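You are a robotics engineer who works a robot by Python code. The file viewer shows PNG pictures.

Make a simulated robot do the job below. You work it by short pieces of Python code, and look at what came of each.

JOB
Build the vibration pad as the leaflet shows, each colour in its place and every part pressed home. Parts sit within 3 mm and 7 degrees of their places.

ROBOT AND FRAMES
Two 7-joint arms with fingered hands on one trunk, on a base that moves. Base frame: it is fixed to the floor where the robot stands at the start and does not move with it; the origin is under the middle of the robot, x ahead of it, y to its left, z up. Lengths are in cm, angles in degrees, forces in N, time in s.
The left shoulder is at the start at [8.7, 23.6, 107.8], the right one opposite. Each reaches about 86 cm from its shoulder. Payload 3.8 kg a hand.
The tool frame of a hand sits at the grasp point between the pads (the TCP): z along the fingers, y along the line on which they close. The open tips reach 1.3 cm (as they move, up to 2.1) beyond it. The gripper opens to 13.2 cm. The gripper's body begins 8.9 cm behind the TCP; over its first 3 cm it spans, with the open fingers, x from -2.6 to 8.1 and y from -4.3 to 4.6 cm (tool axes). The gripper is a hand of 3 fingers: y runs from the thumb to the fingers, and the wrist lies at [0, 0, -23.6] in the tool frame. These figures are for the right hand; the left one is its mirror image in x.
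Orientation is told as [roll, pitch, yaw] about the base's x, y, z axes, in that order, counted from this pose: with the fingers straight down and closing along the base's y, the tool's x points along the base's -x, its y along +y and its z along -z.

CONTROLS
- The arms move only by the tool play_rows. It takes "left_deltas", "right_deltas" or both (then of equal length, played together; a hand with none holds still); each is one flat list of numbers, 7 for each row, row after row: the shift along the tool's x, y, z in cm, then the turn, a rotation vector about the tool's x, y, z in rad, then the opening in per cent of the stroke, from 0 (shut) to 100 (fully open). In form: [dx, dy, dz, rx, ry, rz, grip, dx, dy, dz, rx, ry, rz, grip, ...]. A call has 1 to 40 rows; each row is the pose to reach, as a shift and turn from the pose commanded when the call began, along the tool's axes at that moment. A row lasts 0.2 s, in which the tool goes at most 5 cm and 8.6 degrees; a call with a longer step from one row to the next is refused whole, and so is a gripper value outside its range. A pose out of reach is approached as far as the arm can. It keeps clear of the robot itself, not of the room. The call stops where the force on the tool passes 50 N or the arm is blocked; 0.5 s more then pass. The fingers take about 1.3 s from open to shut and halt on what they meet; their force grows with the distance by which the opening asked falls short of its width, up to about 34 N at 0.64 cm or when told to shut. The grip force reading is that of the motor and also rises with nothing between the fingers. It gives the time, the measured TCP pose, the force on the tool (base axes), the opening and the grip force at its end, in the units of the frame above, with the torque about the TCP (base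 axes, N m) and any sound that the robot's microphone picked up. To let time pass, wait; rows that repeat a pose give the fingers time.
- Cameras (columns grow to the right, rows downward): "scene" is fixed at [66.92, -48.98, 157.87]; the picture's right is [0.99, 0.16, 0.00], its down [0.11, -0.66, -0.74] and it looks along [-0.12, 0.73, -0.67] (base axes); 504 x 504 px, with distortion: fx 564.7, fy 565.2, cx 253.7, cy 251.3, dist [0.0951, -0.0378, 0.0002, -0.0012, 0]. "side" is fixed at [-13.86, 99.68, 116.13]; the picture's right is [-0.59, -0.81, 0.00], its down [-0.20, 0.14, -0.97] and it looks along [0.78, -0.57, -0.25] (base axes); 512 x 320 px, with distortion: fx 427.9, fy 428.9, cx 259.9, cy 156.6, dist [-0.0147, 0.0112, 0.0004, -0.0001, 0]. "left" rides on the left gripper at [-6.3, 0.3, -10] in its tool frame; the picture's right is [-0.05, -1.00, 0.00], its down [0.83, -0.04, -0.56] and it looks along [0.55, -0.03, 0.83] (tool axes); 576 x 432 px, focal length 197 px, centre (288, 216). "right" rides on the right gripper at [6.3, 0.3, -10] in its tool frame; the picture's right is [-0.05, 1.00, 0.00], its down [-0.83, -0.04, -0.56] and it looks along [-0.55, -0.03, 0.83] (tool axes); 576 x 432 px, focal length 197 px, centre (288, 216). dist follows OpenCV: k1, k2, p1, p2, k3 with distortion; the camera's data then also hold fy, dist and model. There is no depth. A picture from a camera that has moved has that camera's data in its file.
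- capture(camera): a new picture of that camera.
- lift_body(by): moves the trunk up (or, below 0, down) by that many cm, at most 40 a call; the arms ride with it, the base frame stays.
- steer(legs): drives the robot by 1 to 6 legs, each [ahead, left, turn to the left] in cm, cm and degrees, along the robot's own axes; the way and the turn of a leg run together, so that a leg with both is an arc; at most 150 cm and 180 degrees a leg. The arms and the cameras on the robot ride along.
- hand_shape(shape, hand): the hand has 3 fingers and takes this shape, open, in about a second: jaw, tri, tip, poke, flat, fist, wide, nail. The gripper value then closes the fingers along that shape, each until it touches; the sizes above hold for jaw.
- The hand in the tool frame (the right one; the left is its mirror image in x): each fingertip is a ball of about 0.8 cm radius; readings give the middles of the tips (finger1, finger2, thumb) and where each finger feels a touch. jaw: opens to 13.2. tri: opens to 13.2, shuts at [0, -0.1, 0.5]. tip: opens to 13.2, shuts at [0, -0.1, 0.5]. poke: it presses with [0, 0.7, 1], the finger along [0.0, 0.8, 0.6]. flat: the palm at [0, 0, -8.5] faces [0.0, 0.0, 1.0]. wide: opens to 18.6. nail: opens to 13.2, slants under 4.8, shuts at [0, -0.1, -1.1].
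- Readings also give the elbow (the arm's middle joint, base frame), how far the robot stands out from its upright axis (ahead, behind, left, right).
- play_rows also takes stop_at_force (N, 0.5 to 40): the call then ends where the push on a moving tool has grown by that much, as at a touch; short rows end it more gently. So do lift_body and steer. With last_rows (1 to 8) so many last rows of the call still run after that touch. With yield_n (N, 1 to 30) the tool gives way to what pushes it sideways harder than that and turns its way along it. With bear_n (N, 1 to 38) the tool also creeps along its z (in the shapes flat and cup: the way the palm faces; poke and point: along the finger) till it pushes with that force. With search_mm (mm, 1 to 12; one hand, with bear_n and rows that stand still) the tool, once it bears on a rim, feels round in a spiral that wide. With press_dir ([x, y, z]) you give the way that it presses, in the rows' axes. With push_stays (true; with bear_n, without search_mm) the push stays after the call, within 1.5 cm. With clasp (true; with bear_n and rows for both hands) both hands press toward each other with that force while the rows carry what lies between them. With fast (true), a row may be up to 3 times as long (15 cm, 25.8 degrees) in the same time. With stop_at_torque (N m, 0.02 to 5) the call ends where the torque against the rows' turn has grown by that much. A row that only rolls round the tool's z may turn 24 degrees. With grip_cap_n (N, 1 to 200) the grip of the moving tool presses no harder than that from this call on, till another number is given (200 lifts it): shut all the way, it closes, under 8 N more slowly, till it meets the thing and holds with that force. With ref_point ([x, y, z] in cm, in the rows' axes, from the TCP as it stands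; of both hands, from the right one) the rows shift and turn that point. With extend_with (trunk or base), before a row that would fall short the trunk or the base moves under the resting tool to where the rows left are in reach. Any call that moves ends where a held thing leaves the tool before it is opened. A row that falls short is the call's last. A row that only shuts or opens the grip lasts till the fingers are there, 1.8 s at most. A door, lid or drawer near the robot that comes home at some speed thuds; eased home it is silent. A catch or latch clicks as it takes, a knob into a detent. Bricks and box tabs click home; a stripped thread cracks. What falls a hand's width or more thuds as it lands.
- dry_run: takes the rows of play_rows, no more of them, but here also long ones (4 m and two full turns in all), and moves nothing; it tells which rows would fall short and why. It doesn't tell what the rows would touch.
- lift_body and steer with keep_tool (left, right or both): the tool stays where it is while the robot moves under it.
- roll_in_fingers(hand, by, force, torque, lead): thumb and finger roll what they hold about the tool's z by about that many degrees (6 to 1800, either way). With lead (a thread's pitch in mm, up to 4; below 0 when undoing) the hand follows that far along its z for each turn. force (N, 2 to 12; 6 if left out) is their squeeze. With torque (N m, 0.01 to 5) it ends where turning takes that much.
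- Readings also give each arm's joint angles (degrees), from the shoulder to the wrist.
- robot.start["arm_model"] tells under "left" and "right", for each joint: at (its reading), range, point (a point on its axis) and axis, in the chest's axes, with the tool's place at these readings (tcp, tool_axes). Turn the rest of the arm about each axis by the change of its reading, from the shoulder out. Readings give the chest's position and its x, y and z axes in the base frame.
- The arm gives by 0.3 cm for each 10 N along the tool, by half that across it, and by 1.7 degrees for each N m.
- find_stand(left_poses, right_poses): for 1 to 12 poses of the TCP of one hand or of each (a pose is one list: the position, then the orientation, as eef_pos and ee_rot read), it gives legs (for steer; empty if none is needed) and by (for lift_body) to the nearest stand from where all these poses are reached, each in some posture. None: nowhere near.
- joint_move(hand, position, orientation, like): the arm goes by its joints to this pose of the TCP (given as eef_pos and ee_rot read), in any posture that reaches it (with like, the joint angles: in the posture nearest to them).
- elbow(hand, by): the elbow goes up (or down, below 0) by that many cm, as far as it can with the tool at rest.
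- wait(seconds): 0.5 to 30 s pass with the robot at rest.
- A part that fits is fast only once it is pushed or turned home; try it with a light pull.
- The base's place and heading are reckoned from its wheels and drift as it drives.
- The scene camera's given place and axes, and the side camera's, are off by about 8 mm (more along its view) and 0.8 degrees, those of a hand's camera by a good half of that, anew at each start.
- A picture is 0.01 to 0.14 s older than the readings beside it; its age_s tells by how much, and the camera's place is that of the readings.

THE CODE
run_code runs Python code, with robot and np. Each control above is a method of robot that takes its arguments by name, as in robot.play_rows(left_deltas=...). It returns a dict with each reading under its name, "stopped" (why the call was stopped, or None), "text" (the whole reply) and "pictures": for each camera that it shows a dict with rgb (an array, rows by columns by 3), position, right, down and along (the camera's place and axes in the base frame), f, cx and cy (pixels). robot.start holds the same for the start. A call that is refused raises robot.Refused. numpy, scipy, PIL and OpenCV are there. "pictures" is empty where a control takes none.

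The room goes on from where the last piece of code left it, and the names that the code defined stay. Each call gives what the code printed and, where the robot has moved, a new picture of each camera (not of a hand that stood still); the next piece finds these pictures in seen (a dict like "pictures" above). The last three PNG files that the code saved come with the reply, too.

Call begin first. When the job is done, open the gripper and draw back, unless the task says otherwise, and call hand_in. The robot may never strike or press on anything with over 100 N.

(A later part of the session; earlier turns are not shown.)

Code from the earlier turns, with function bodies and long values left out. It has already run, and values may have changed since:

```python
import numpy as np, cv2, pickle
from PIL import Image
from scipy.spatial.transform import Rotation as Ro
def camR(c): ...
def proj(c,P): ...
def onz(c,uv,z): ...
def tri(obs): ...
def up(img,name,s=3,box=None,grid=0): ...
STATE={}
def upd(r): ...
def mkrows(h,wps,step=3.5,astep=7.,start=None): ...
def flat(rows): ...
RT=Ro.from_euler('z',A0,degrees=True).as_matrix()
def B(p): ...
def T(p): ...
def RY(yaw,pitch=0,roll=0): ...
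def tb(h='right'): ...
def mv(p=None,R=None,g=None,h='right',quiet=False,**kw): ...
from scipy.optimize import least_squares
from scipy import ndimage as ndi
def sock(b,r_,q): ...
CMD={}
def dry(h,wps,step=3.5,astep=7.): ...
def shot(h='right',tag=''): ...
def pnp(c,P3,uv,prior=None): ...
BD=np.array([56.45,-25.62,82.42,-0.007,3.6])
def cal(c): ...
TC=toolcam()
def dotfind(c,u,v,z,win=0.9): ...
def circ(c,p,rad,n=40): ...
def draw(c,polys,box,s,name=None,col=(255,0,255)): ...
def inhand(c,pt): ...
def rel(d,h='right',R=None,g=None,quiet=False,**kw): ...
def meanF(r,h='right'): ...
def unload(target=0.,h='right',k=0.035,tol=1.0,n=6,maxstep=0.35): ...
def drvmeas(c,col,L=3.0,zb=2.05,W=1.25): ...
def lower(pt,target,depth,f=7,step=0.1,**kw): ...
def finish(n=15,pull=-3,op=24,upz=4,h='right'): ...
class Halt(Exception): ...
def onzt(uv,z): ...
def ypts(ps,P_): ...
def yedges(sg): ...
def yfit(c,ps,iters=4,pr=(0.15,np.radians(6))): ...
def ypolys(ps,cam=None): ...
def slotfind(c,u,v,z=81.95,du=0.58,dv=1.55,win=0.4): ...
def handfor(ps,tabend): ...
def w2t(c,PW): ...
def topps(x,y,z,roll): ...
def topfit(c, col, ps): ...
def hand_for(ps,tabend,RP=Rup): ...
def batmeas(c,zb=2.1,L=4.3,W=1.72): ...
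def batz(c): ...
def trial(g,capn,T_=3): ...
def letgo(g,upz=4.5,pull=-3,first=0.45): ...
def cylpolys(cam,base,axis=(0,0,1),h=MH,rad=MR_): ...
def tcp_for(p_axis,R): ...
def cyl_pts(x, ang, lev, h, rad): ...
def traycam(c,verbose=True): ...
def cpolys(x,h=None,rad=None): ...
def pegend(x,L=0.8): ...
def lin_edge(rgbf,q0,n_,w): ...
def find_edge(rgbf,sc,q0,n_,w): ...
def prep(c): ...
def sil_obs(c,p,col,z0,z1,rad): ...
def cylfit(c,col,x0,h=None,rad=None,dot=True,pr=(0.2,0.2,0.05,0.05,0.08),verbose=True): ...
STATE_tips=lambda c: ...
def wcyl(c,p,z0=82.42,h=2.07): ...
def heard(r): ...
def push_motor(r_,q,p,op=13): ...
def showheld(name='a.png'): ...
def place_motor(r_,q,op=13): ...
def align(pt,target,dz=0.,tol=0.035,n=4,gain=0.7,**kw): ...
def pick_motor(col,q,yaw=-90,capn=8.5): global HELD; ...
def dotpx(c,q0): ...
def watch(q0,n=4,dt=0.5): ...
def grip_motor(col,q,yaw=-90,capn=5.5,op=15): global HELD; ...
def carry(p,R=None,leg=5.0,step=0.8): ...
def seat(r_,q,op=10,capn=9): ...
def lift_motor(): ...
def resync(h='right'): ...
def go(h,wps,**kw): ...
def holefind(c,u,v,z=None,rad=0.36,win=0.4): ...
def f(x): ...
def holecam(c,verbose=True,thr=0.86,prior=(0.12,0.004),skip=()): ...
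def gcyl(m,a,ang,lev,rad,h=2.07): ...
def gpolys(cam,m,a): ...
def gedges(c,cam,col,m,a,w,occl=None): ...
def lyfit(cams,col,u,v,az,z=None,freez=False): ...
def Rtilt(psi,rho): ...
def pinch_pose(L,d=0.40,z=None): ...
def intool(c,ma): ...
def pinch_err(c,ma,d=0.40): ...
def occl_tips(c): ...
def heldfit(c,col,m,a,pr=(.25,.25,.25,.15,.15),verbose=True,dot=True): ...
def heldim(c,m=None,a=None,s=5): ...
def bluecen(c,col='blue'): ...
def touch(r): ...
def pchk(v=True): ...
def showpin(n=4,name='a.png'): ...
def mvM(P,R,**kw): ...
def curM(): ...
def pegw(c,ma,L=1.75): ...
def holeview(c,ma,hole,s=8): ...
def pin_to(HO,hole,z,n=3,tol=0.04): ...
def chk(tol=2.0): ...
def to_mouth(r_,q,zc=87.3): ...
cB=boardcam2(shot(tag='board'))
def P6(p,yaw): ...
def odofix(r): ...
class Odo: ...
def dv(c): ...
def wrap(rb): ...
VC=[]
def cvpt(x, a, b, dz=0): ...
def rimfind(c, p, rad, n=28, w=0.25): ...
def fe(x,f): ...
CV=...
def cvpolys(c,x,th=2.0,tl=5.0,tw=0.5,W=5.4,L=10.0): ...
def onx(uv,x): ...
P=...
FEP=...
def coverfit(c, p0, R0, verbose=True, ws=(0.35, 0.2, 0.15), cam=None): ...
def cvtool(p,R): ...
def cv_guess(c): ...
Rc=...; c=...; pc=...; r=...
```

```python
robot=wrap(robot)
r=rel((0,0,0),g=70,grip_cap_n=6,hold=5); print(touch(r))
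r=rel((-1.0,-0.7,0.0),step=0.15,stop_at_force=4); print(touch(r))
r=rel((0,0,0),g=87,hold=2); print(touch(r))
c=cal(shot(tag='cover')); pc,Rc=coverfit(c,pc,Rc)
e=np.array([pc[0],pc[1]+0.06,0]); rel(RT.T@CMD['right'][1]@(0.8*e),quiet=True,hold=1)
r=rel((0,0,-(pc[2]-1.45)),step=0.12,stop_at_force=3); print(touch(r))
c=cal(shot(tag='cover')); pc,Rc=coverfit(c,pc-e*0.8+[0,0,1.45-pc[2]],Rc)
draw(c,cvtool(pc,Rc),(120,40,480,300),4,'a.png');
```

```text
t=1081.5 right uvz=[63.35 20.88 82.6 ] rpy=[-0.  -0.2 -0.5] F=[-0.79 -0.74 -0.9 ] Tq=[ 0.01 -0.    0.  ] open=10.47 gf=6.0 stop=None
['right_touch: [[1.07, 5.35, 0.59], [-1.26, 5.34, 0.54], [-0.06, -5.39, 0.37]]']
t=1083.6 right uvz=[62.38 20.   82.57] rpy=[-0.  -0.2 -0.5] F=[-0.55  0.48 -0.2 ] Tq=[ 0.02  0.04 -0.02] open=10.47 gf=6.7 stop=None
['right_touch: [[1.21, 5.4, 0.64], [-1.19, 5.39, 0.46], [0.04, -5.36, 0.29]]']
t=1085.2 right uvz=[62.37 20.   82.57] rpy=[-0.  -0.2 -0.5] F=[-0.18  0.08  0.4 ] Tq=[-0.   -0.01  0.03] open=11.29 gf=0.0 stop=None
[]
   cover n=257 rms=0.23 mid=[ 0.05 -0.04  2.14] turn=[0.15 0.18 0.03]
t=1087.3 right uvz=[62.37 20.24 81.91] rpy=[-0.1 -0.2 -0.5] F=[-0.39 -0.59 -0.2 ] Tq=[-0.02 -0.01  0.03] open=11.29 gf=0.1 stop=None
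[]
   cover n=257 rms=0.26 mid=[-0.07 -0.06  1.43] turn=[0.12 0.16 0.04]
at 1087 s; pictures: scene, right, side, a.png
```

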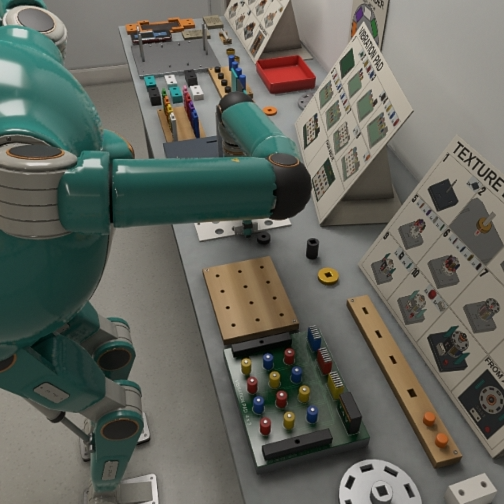

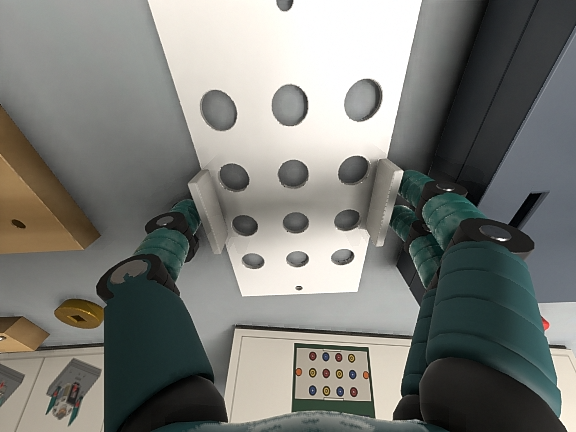

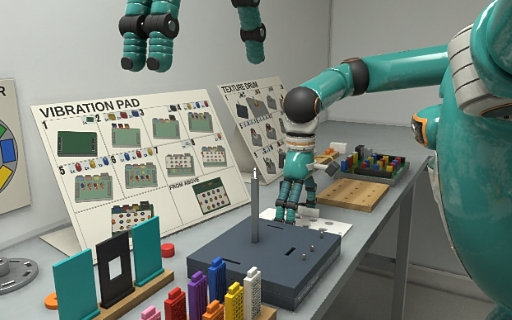

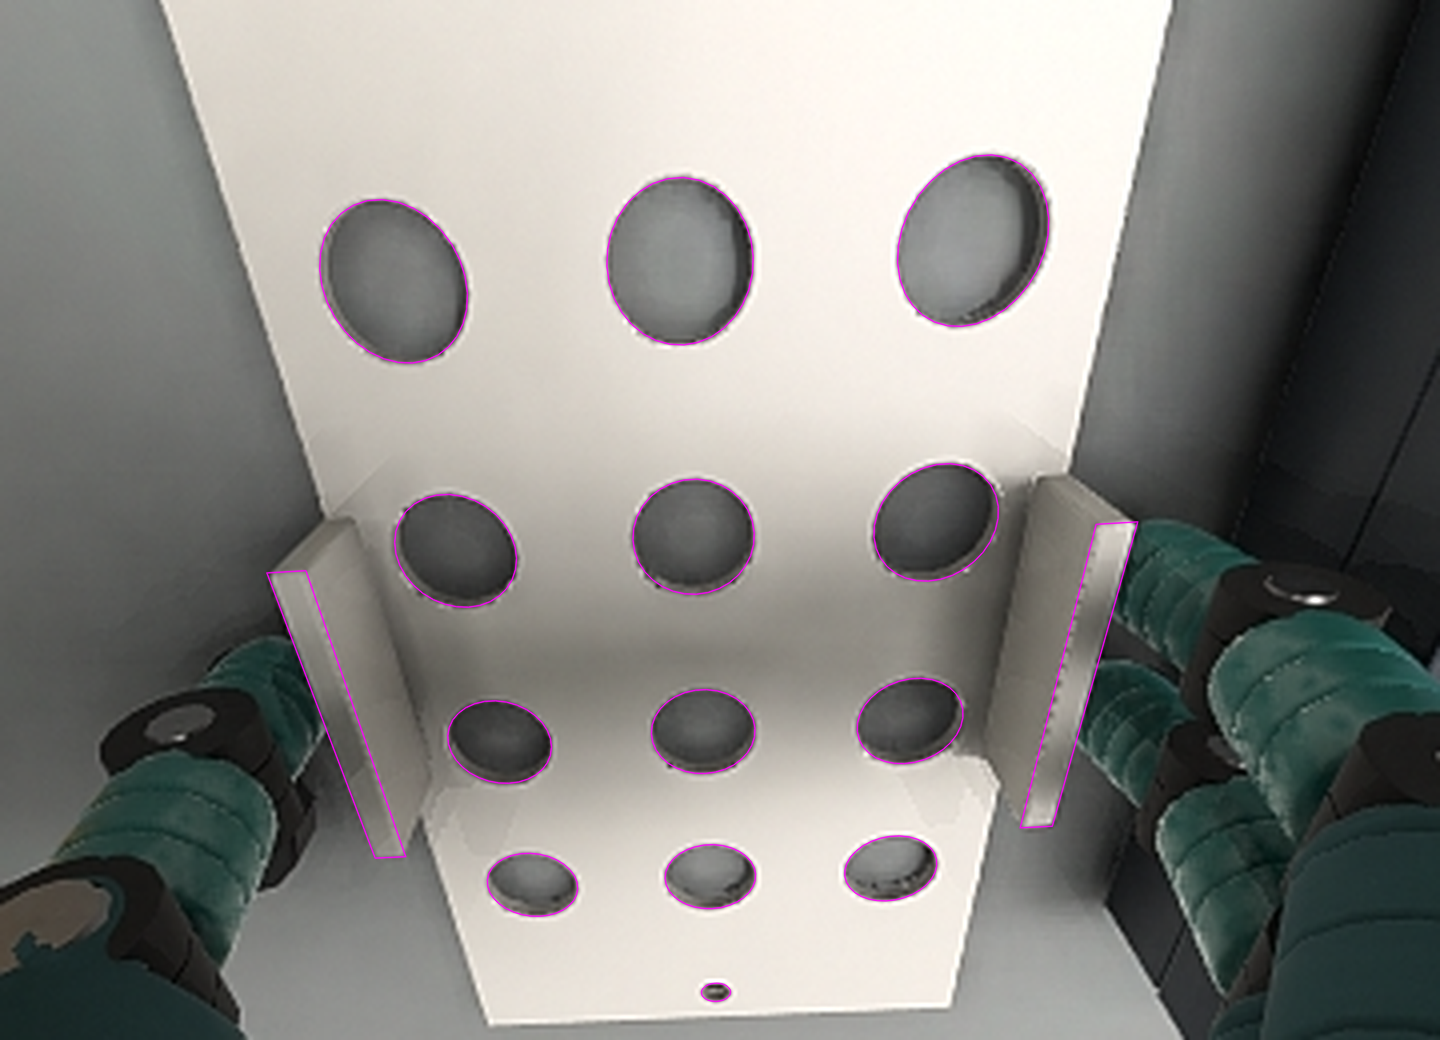

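```python
robot=wrap(robot)
def cchk(v=True,tol=0.25):
    global pc,Rc
    c=cal(shot(tag='cover')); p,R=coverfit(c,pc,Rc,verbose=v); d=np.abs(p-pc).max(); a=np.degrees(Ro.from_matrix(R@Rc.T).magnitude()); pc,Rc=p,R
    if d>tol or a>2: raise Halt(f'cover moved {d} {a}')
    return c
r=rel((0,0,0),g=70,grip_cap_n=10,hold=5); print(touch(r)); cchk()
r=rel((0,0,0.5),step=0.15,stop_at_force=5); cchk()
for i in range(3):
    r=robot.wait(seconds=1); upd(r); print(meanF(r),STATE['right_opening'],STATE['right_finger_force'],touch(r)); c=cchk()
```

```text
t=1089.1 right uvz=[62.38 20.26 81.92] rpy=[-0.  -0.2 -0.5] F=[ 0.61  0.6  -0.2 ] Tq=[0.04 0.01 0.02] open=10.25 gf=10.1 stop=None
['right_touch: [[1.22, 5.32, 0.59], [-1.16, 5.33, 0.49], [-0.02, -5.51, 0.21]]']
   cover n=254 rms=0.24 mid=[-0.06 -0.12  1.44] turn=[0.19 0.16 0.06]
t=1090.2 right uvz=[62.41 20.25 82.21] rpy=[-0.  -0.2 -0.5] F=[ 0.01 -0.45 -0.7 ] Tq=[-0.02  0.01  0.01] open=10.25 gf=10.7 stop=None
   cover n=233 rms=0.41 mid=[-0.07 -0.13  1.46] turn=[ 0.08 -0.06  0.08]
[ 0.04  0.02 -1.37] 10.25 10.0 ['right_touch: [[1.24, 5.36, 0.67], [-1.15, 5.31, 0.54], [-0.02, -5.48, 0.19]]']
   cover n=234 rms=0.42 mid=[-0.07 -0.13  1.46] turn=[ 0.09 -0.07  0.07]
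[ 0.47  0.08 -1.42] 10.25 9.7 ['right_touch: [[1.17, 5.27, 0.58], [-1.2, 5.36, 0.51], [-0.03, -5.57, 0.13]]']
   cover n=258 rms=0.44 mid=[-0.07 -0.13  1.46] turn=[ 0.13 -0.09  0.07]
[ 0.16  0.04 -1.18] 10.25 9.8 ['right_touch: [[1.24, 5.29, 0.62], [-1.26, 5.28, 0.47], [-0.04, -5.47, 0.26]]']
   cover n=232 rms=0.42 mid=[-0.07 -0.13  1.46] turn=[ 0.07 -0.06  0.07]
at 1093 s; pictures: scene, right, side
```

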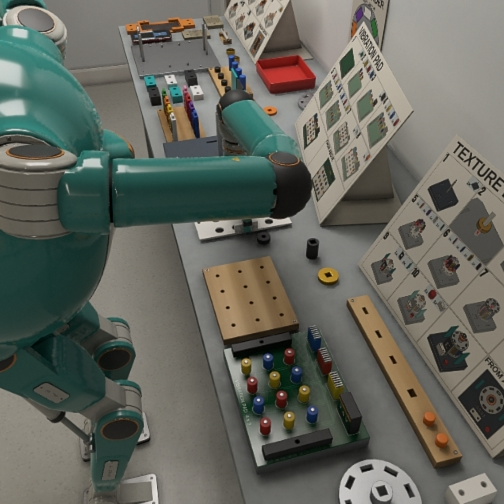

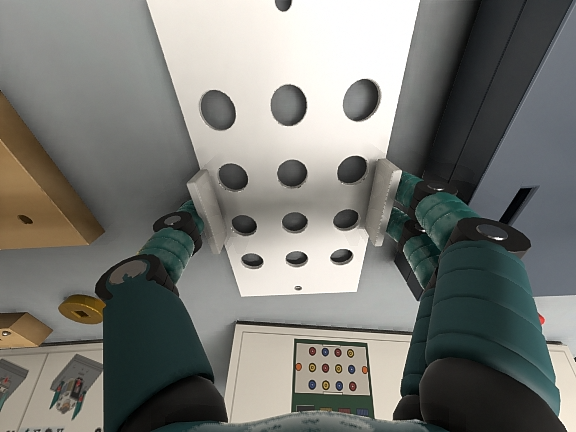

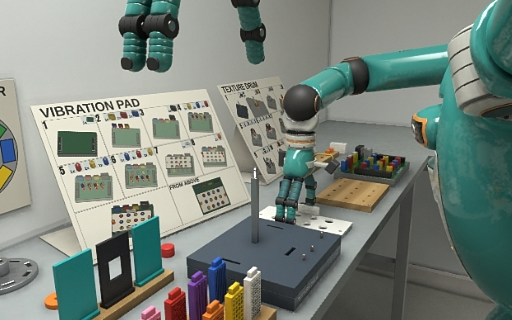

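```python
robot=wrap(robot)
dry('right',[(B((62.3,20,84.6)),RY(0),70),(B((58.5,10,84.6)),RY(0),70),(B((57.5,-2,84.6)),RY(0),70),(B((57.5,-2,84.6)),RY(-90),70),(B((56.5,-2,87.1)),RY(-90),70),(B((56.45,-25.6,87.1)),RY(-90),70),(B((56.45,-25.6,85.5)),RY(-90),70)],step=5,astep=15)
mv((62.3,20,84.6),step=0.5,stop_at_force=5,quiet=True); cchk()
for p in ((60.8,16.5,84.6),(58.5,10,84.6),(58,4,84.6),(57.5,-2,84.6)):
    mv(p,step=0.7,quiet=True); cchk()
for yw in (-30,-60,-90.3):
    mv(None,RY(yw),astep=3,quiet=True); cchk()
tb()
```

```text
every row is in reach
right fingertips at the last pose, as now bent (base frame): [[66.7, 3.9, 84.9], [67.8, 1.7, 85.0], [56.4, -2.3, 85.1]]
   cover n=223 rms=0.48 mid=[-0.07 -0.12  1.47] turn=[-0.03 -0.18  0.08]
   cover n=247 rms=0.49 mid=[-0.07 -0.12  1.45] turn=[ 0.14 -0.06  0.11]
   cover n=259 rms=0.46 mid=[-0.07 -0.12  1.46] turn=[ 0.15 -0.13  0.1 ]
   cover n=254 rms=0.41 mid=[-0.07 -0.12  1.45] turn=[ 0.16 -0.02  0.07]
   cover n=265 rms=0.43 mid=[-0.07 -0.12  1.46] turn=[ 0.15 -0.08  0.08]
   cover n=222 rms=0.44 mid=[-0.04 -0.11  1.44] turn=[-0.02  1.12  0.17]
   cover n=260 rms=0.48 mid=[-0.04 -0.11  1.45] turn=[-0.24  1.09  0.14]
   cover n=272 rms=0.52 mid=[-0.04 -0.12  1.46] turn=[0.06 0.76 0.17]
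t=1110.0 right uvz=[57.55 -2.04 84.71] rpy=[ -0.2   0.  -89.9] F=[-0.45  0.21 -1.2 ] Tq=[ 0.05 -0.02  0.  ] open=10.13 gf=10.3 stop=None
at 1110 s; pictures: scene, right, side
```

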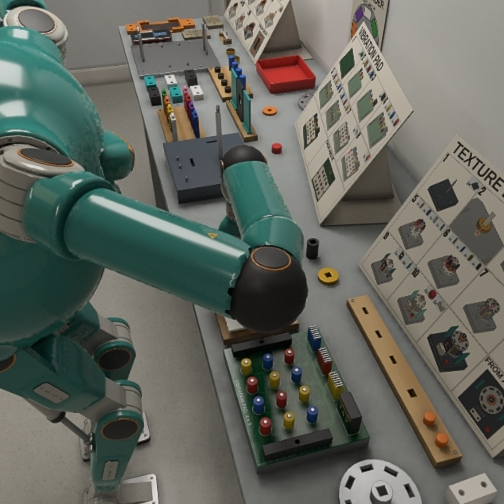

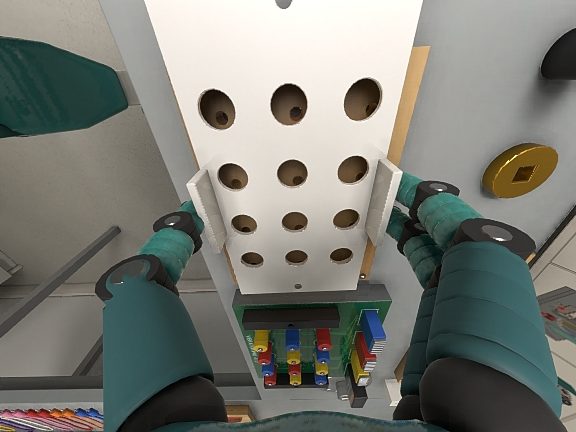

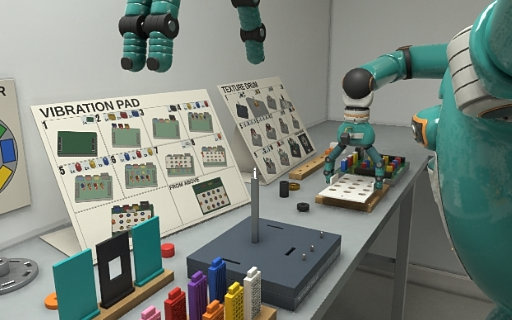

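```python
robot=wrap(robot)
def tool_for(pw,yawc=None):
    # tool pose that puts the cover's top-face middle at pw, level, along the board
    yawc=np.degrees(BD[3]) if yawc is None else yawc
    Rw=RT@Ro.from_euler('z',yawc-90,degrees=True).as_matrix(); R=Rw@Rc.T; return np.array(pw)-RT.T@R@pc,R
p,R=tool_for((56.45,-3,86.0)); mv(p,R,step=0.6,quiet=True); cchk()
for v in (-8,-13,-18,-22,-25.62):
    p,R=tool_for((56.45,v,86.0)); mv(p,R,step=0.7,quiet=True,stop_at_force=5); c=cchk()
tb(); print(STATE['right_joint angles'])
draw(c,cvtool(pc,Rc),(120,40,480,320),4,'a.png');
```

```text
cover n=274 rms=0.40 mid=[-0.03 -0.12  1.42] turn=[0.16 1.13 0.16]
   cover n=275 rms=0.42 mid=[-0.02 -0.12  1.42] turn=[0.13 1.08 0.16]
   cover n=232 rms=0.45 mid=[-0.02 -0.12  1.42] turn=[0.11 1.11 0.18]
   cover n=271 rms=0.42 mid=[-0.05 -0.14  1.44] turn=[ 0.32 -0.02  0.13]
   cover n=283 rms=0.43 mid=[-0.05 -0.14  1.45] turn=[ 0.33 -0.09  0.15]
   cover n=284 rms=0.42 mid=[-0.05 -0.14  1.45] turn=[ 0.4  -0.05  0.16]
t=1122.7 right uvz=[ 56.4  -25.64  87.57] rpy=[  0.6  -0.  -89.9] F=[ 0.97  0.43 -1.2 ] Tq=[ 0.02 -0.01  0.03] open=10.22 gf=9.7 stop=None
[73.5, 111.3, -71.4, 128.6, 94.8, -65.5, 37.1]
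at 1123 s; pictures: scene, right, side, a.png
```

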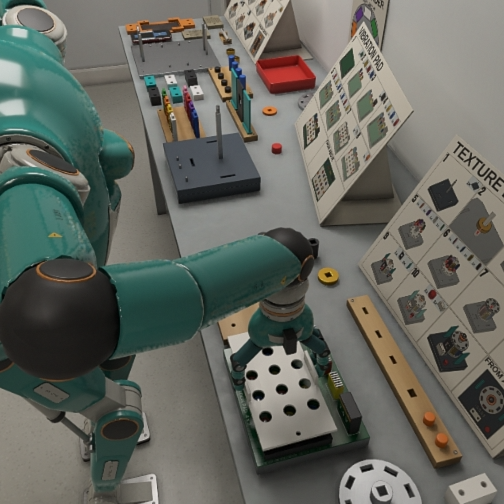

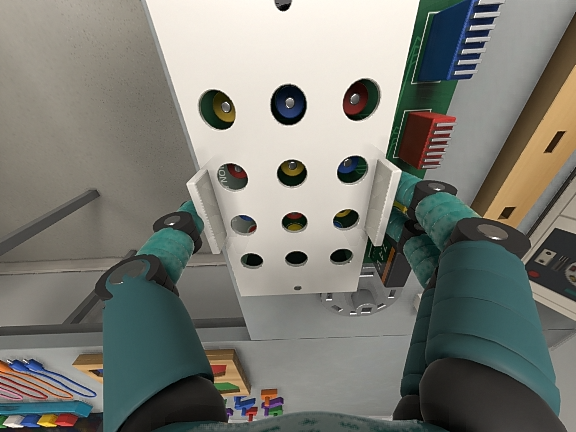

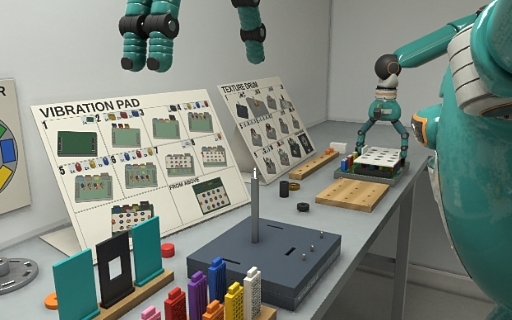

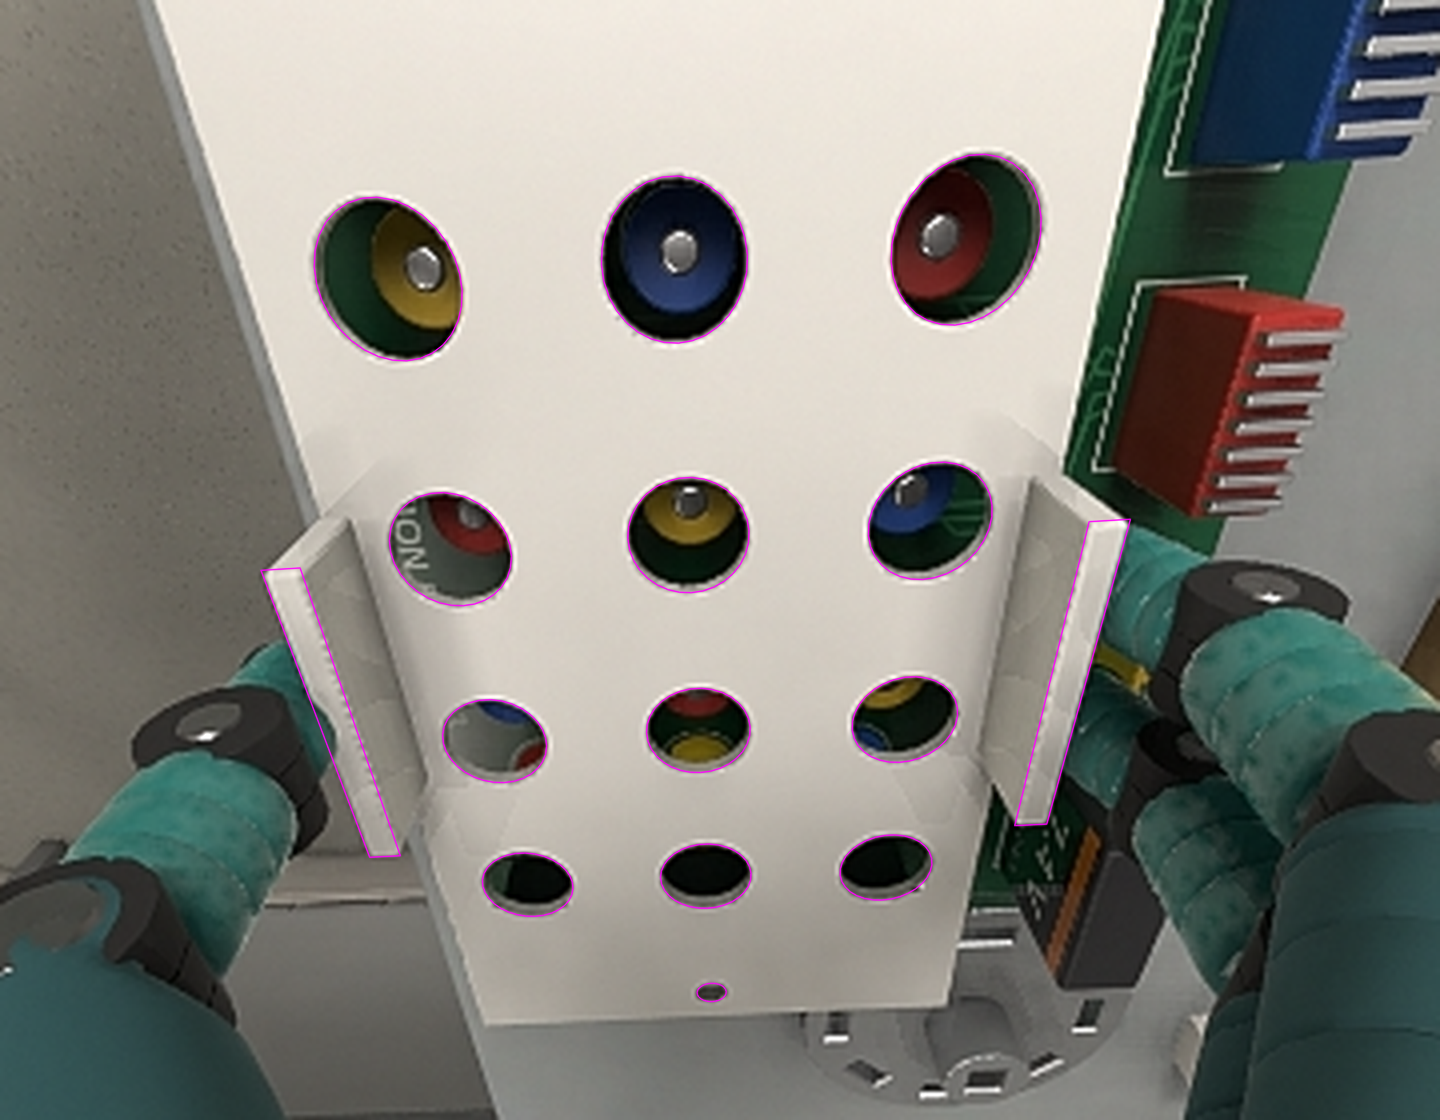

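```python
robot=wrap(robot)
DOTS={}
for r_ in range(3):
    for q in range(4):
        tg=sock(BD,r_,q); d=dotfind(cB,tg[0],tg[1],84.66,win=.65)
        DOTS[(r_,q)]=T(onz(cB,[d[0]],84.66)[0]) if d else np.array([tg[0],tg[1],84.66])
print({k:np.round(v-sock(BD,*k),2)[:2].tolist() for k,v in DOTS.items()})
def dotcam(c,verbose=True):
    P3=[];uv=[]
    for k,p in DOTS.items():
        d=dotfind(c,p[0],p[1],p[2],win=.6)
        if d and d[1]>0.3: P3.append(B(p)); uv.append(d[0])
    cc,e=pnp(c,np.array(P3),np.array(uv),prior=(0.15,0.003))
    Rt=camR(cc).T@camR(TC); cc['tR']=Rt; cc['tp']=cc['position']-Rt@TC['position']
    if verbose: print('   dots',len(P3),'rms',round(e,2),'vis-read',T(cc['tp']-c['tp']))
    return cc
def cov_err():
    c=dotcam(cchk()); pw=inhand(c,pc); Rw=RT.T@c['tR']@Rc; e=Ro.from_matrix(Rw@Ro.from_euler('z',BD[3]-np.pi/2).as_matrix().T).as_rotvec()
    print('   cover at',pw,'err',BD[:2]-pw[:2],'turn',np.degrees(e)); return c,pw,e
p,R=tool_for((56.45,-25.62,85.3)); mv(p,R,step=0.2,stop_at_force=3)
c,pw,e=cov_err()
draw(c,cvtool(pc,Rc)+[circ(c,p_,0.25) for p_ in DOTS.values()],(170,60,410,300),5,'a.png');
```

```text
{(0, 0): [0.03, 0.02], (0, 1): [0.0, 0.0], (0, 2): [-0.02, -0.0], (0, 3): [-0.02, 0.02], (1, 0): [0.0, 0.0], (1, 1): [0.0, 0.02], (1, 2): [0.0, 0.02], (1, 3): [-0.02, 0.02], (2, 0): [0.0, 0.0], (2, 1): [0.0, 0.02], (2, 2): [0.0, 0.05], (2, 3): [-0.02, -0.0]}
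t=1123.8 right uvz=[ 56.45 -25.64  86.75] rpy=[  0.2   0.  -90.2] F=[-0.48 -0.55 -1.6 ] Tq=[ 0.01  0.05 -0.01] open=10.22 gf=10.2 stop=None
   cover n=265 rms=0.40 mid=[-0.05 -0.14  1.46] turn=[ 0.39 -0.09  0.14]
   dots 9 rms 0.23 vis-read [ 0.11 -0.    0.03]
   cover at [ 56.45 -25.66  85.32] err [0.   0.04] turn [0.2  0.16 0.07]
at 1124 s; pictures: scene, right, side, a.png
```

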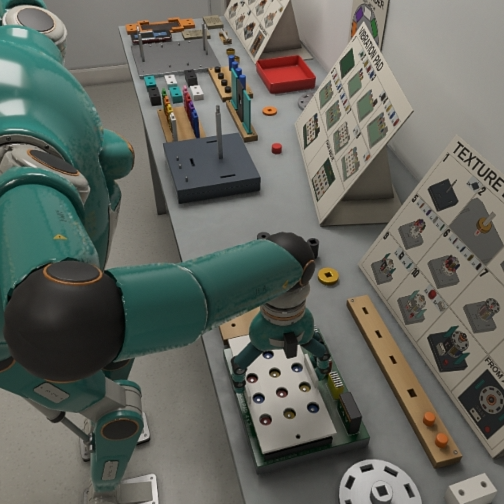

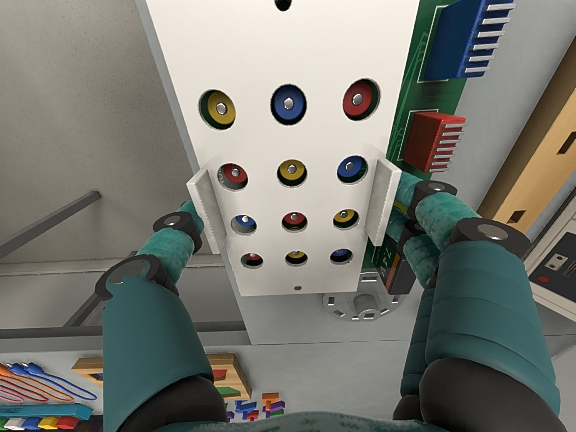

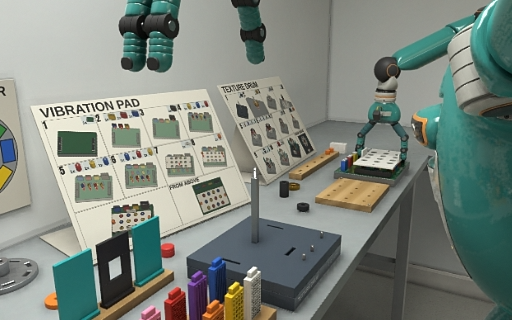

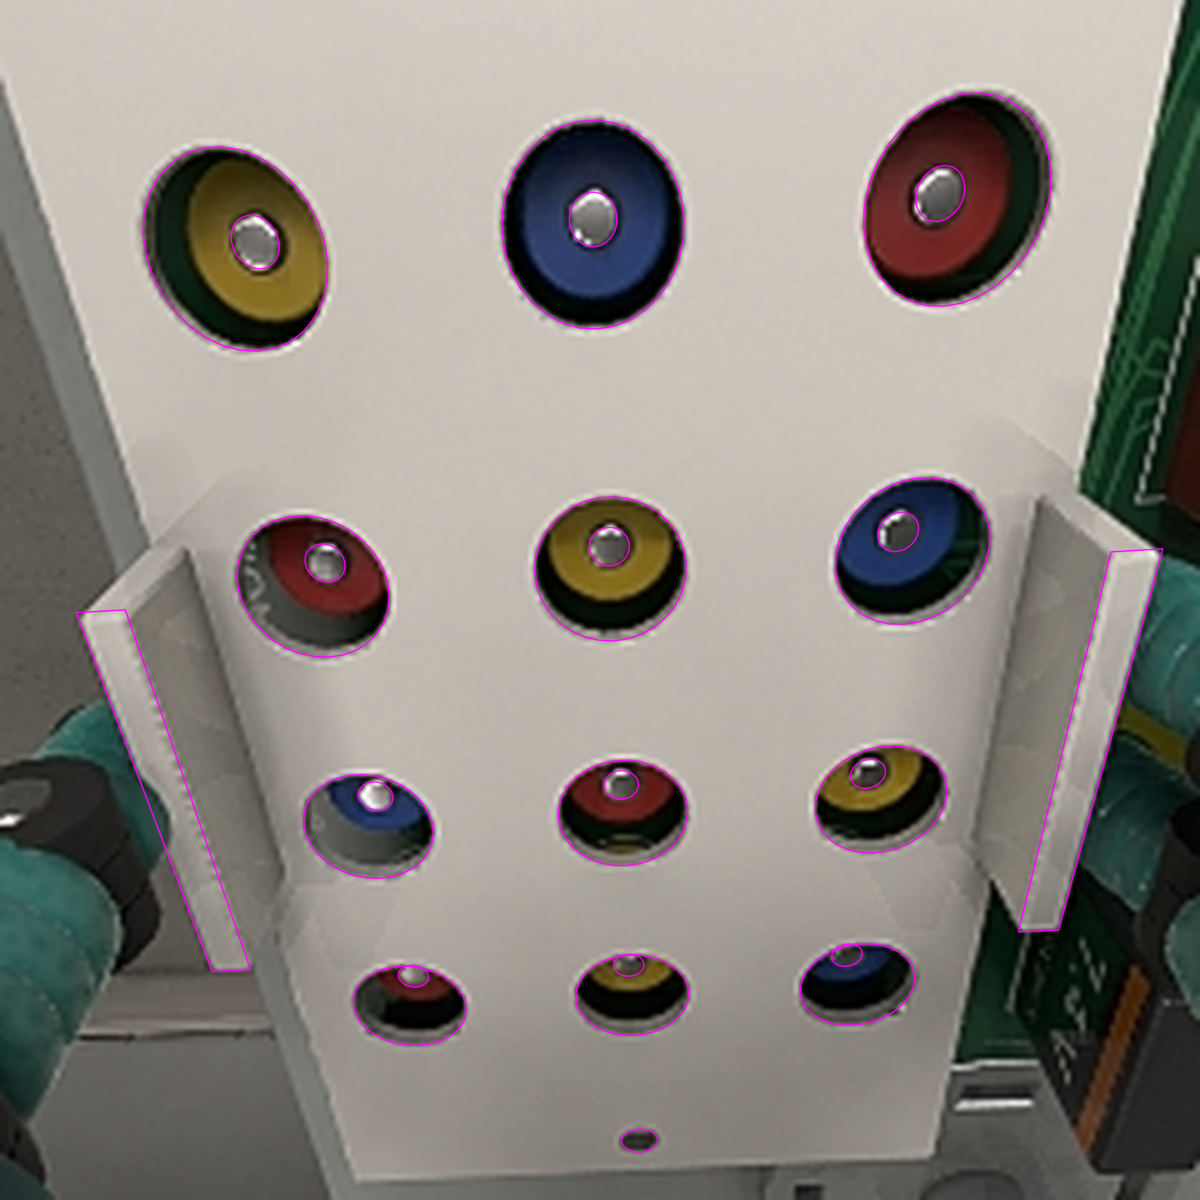

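```python
robot=wrap(robot)
r=rel((0,0.05,-0.35),step=0.1,stop_at_force=3); c,pw,e=cov_err()
if not r['stopped']:
    r=rel((0.6*(BD[0]-pw[0]),0.6*(BD[1]+0.015-pw[1]),-1.0),step=0.06,stop_at_force=5); c,pw,e=cov_err(); print(touch(r))
draw(c,cvtool(pc,Rc),(170,0,410,300),4,'a.png');
```

```text
t=1124.9 right uvz=[ 56.58 -25.5   86.44] rpy=[  0.3   0.  -90.2] F=[ 0.38  0.82 -0.6 ] Tq=[ 0.02  0.02 -0.01] open=10.22 gf=10.2 stop=None
   cover n=281 rms=0.41 mid=[-0.05 -0.14  1.46] turn=[ 0.4  -0.08  0.16]
   dots 12 rms 0.28 vis-read [-0.01  0.    0.04]
   cover at [ 56.5  -25.59  85.05] err [-0.05 -0.03] turn [ 0.21  0.27 -0.03]
t=1128.8 right uvz=[ 56.59 -25.63  85.75] rpy=[  0.3   0.  -90.2] F=[ 0.68 -0.21  0.9 ] Tq=[-0.02 -0.01  0.02] open=10.18 gf=10.2 stop=stopped in row 17 (right hand): the force on the tool changed by as much as was asked; the commanded pose now lies on the row's line, as far along as the tool got
   cover n=297 rms=0.23 mid=[-0.06 -0.15  1.42] turn=[ 0.39 -0.14  0.14]
   dots 12 rms 0.17 vis-read [-0.    0.04  0.09]
   cover at [ 56.46 -25.57  84.43] err [-0.01 -0.05] turn [-0.04  0.07  0.09]
['right_touch: [[1.18, 5.23, 0.57], [-1.13, 5.2, 0.51], [0.02, -5.58, 0.09]]']
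at 1129 s; pictures: scene, right, side, a.png
```

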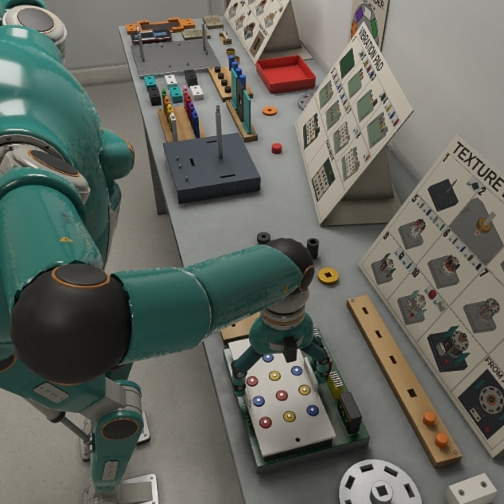

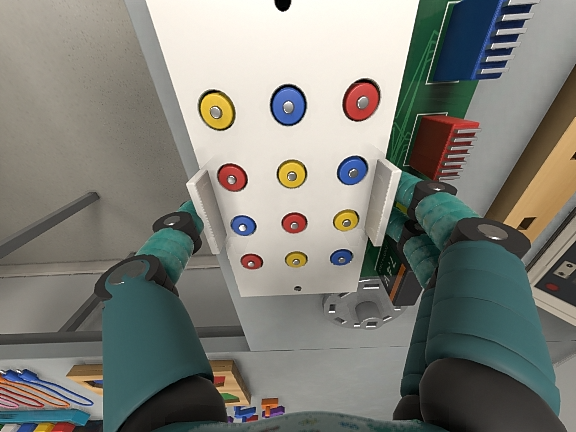

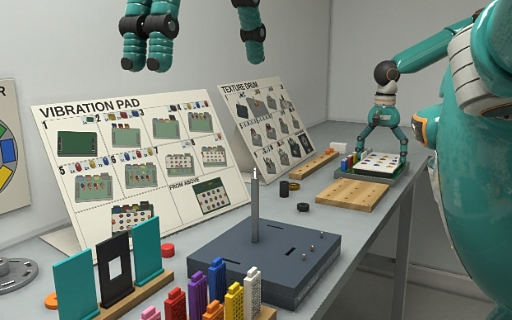

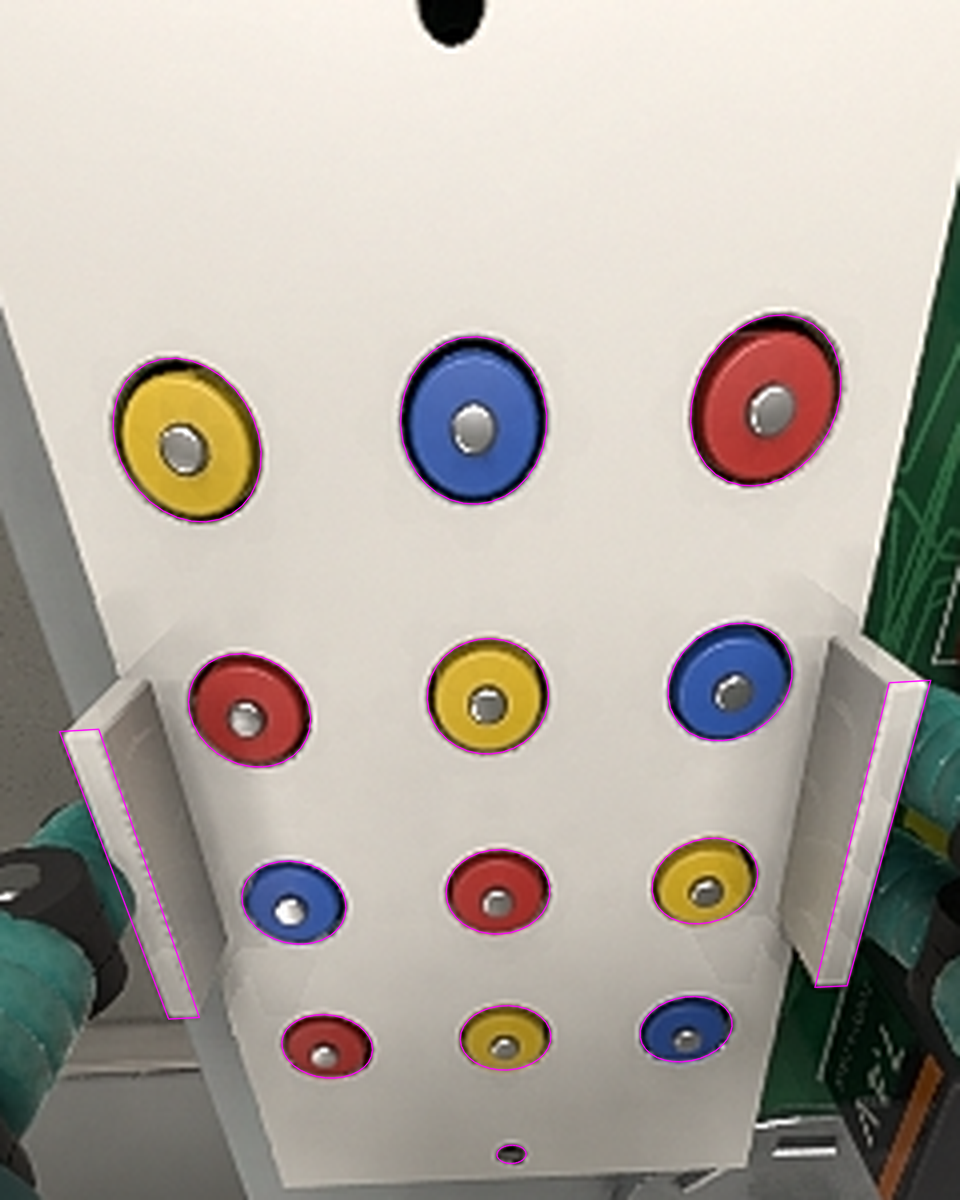

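```python
robot=wrap(robot)
rel((0,0,0.08),hold=1,quiet=True); rel((-0.01,-0.06,0),hold=1,quiet=True); c,pw,e=cov_err()
r=rel((0,0,-0.5),step=0.05,stop_at_force=14,hold=2); print(meanF(r),touch(r)); c,pw,e=cov_err()
draw(c,cvtool(pc,Rc),(170,0,410,300),4,'a.png');
```

```text
cover n=298 rms=0.25 mid=[-0.05 -0.15  1.43] turn=[ 0.47 -0.02  0.15]
   dots 12 rms 0.22 vis-read [0.01 0.02 0.04]
   cover at [ 56.46 -25.58  84.49] err [-0.01 -0.04] turn [0.16 0.27 0.  ]
t=1132.3 right uvz=[ 56.65 -25.52  85.58] rpy=[  0.4  -0.1 -90.2] F=[-0.45 -0.01  9.2 ] Tq=[ 0.02 -0.02  0.  ] open=10.16 gf=10.0 stop=None
[-0.8  -0.25  9.06] ['right_touch: [[1.18, 5.23, 0.61], [-1.21, 5.17, 0.5], [-0.01, -5.58, 0.12]]']
   cover n=277 rms=0.23 mid=[-0.06 -0.18  1.3 ] turn=[ 0.36 -0.1   0.11]
   dots 12 rms 0.24 vis-read [ 0.   -0.    0.05]
   cover at [ 56.48 -25.6   84.42] err [-0.03 -0.02] turn [-0.04  0.03  0.09]
at 1132 s; pictures: scene, side, a.png
```

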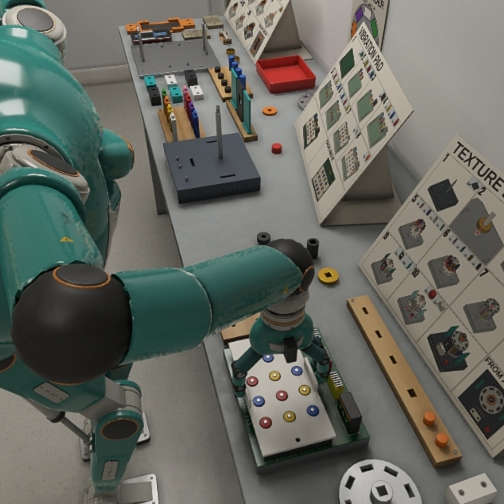

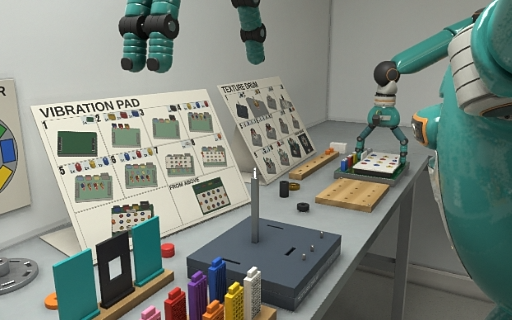

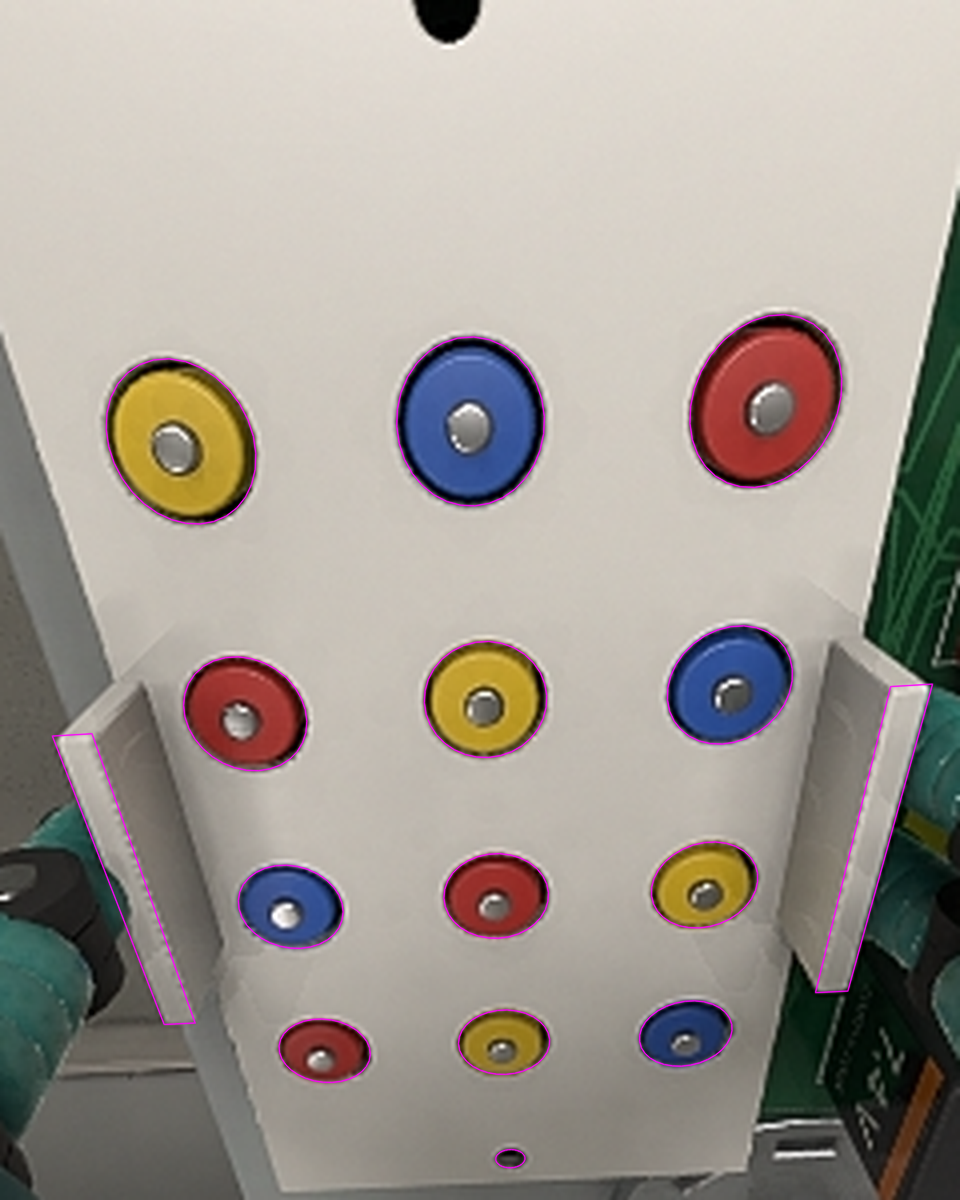

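```python
robot=wrap(robot)
rel((0,0,0.25),hold=2,quiet=True); r=unload(0,tol=1.0); print(meanF(r))
r=rel((0,0,0),g=85,hold=2); print(touch(r))
r=rel((0,0,4),step=0.5,stop_at_force=3); assert not r['stopped']
VP=[]
for p,yw in (((56.5,-23,90),-90),((56.5,-40,90),-90)):
    mv(p,RY(yw),85,step=2,quiet=True); VP.append(cal(shot(tag='covered')))
Image.fromarray(np.hstack([up(c,None,4,(190,10,400,230)) for c in VP])).save('a.png'); print(STATE['right_joint angles'])
for p in ((76.6,-35.65,87),(76.6,-39.1,83.6),(76.6,-39.1,89)):
    r=robot.dry_run(right_deltas=flat(mkrows('right',[(B(p),RY(-90),15)],8,20,start=CMD['right']))); print(r['text'].split('\n')[0][:300])
```

```text
unload: z 85.82 F [0.06 0.55 0.38] []
[0.06 0.55 0.38]
t=1136.2 right uvz=[ 56.51 -25.61  85.81] rpy=[  0.3   0.  -90.2] F=[-0.25  0.89  0.7 ] Tq=[-0.03  0.01  0.  ] open=11.25 gf=0.0 stop=None
[]
t=1138.2 right uvz=[ 56.39 -25.57  89.84] rpy=[  0.3  -0.1 -90.2] F=[0.03 0.54 0.4 ] Tq=[ 0.    0.01 -0.01] open=11.23 gf=0.1 stop=None
[68.6, 119.2, -73.3, 106.8, 109.4, -64.9, 3.4]
every row is in reach
every row is in reach
every row is in reach
at 1141 s; pictures: scene, right, side, a.png
```

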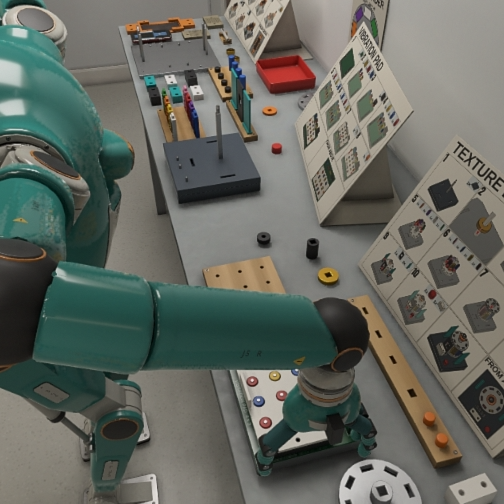

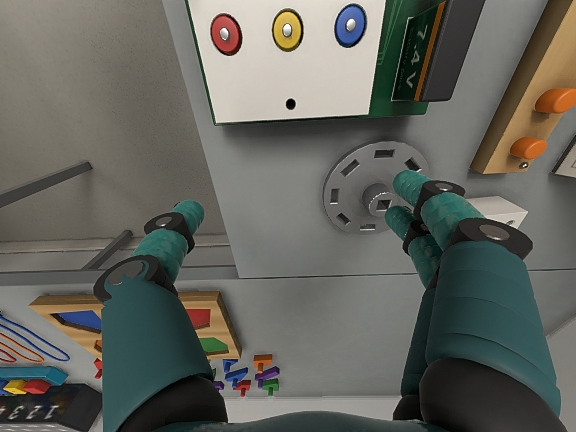

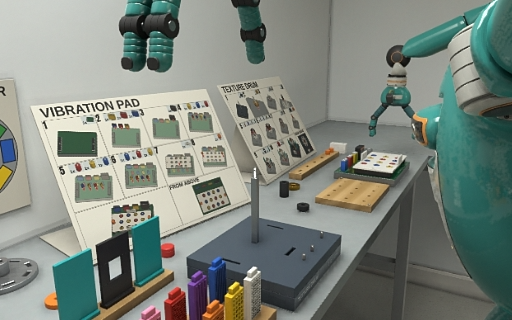

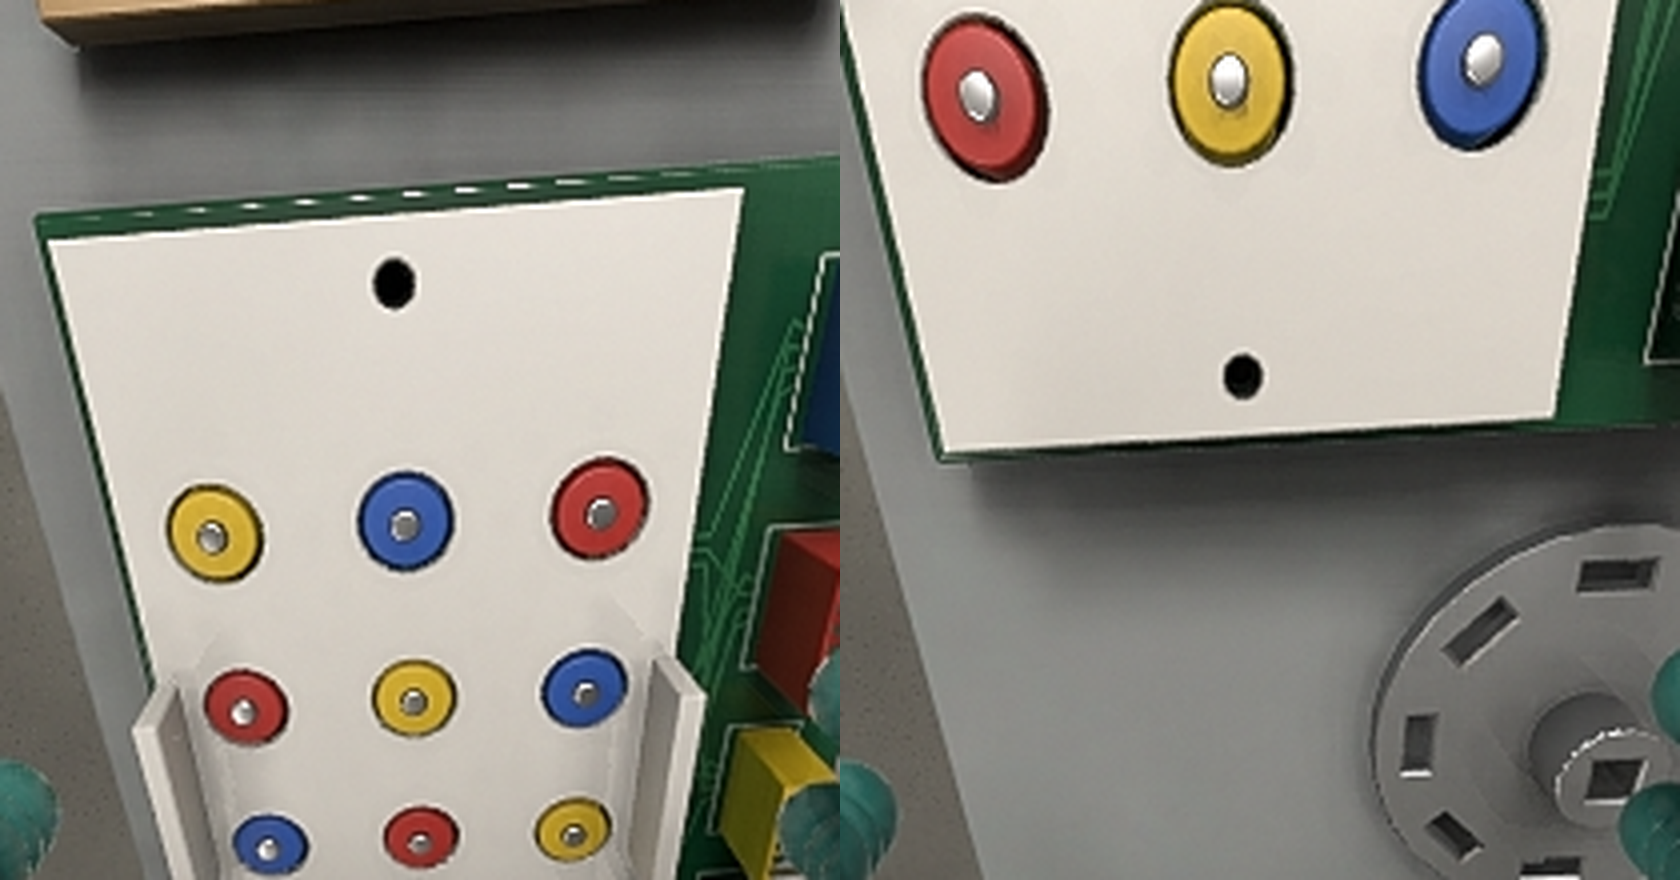

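```python
robot=wrap(robot)
VO=[]
mv((66,-40,91),RY(-90),45,step=2.5,quiet=True)
for p,yw in (((73,-41,88.5),-90),((76,-35.5,87.5),-90),((74,-36,88.5),-50)):
    mv(p,RY(yw),45,step=2,quiet=True); VO.append(cal(shot(tag='pins'))); print(STATE['right_joint angles'])
ims=[]
for c in VO:
    q=proj(c,B([76.6,-37.4,82.5]))[0]; ims.append(up(c,None,4,(int(q[0])-60,max(int(q[1])-75,0),int(q[0])+60,max(int(q[1])-75,0)+150)))
Image.fromarray(np.hstack(ims)).save('a.png')
```

```text
[81.7, 89.0, -71.7, 69.0, 101.4, -80.3, -0.7]
[83.7, 83.1, -70.8, 70.5, 98.4, -81.0, 6.6]
[80.7, 86.5, -69.1, 75.2, 98.6, -80.7, -32.3]
at 1147 s; pictures: scene, right, side, a.png
```

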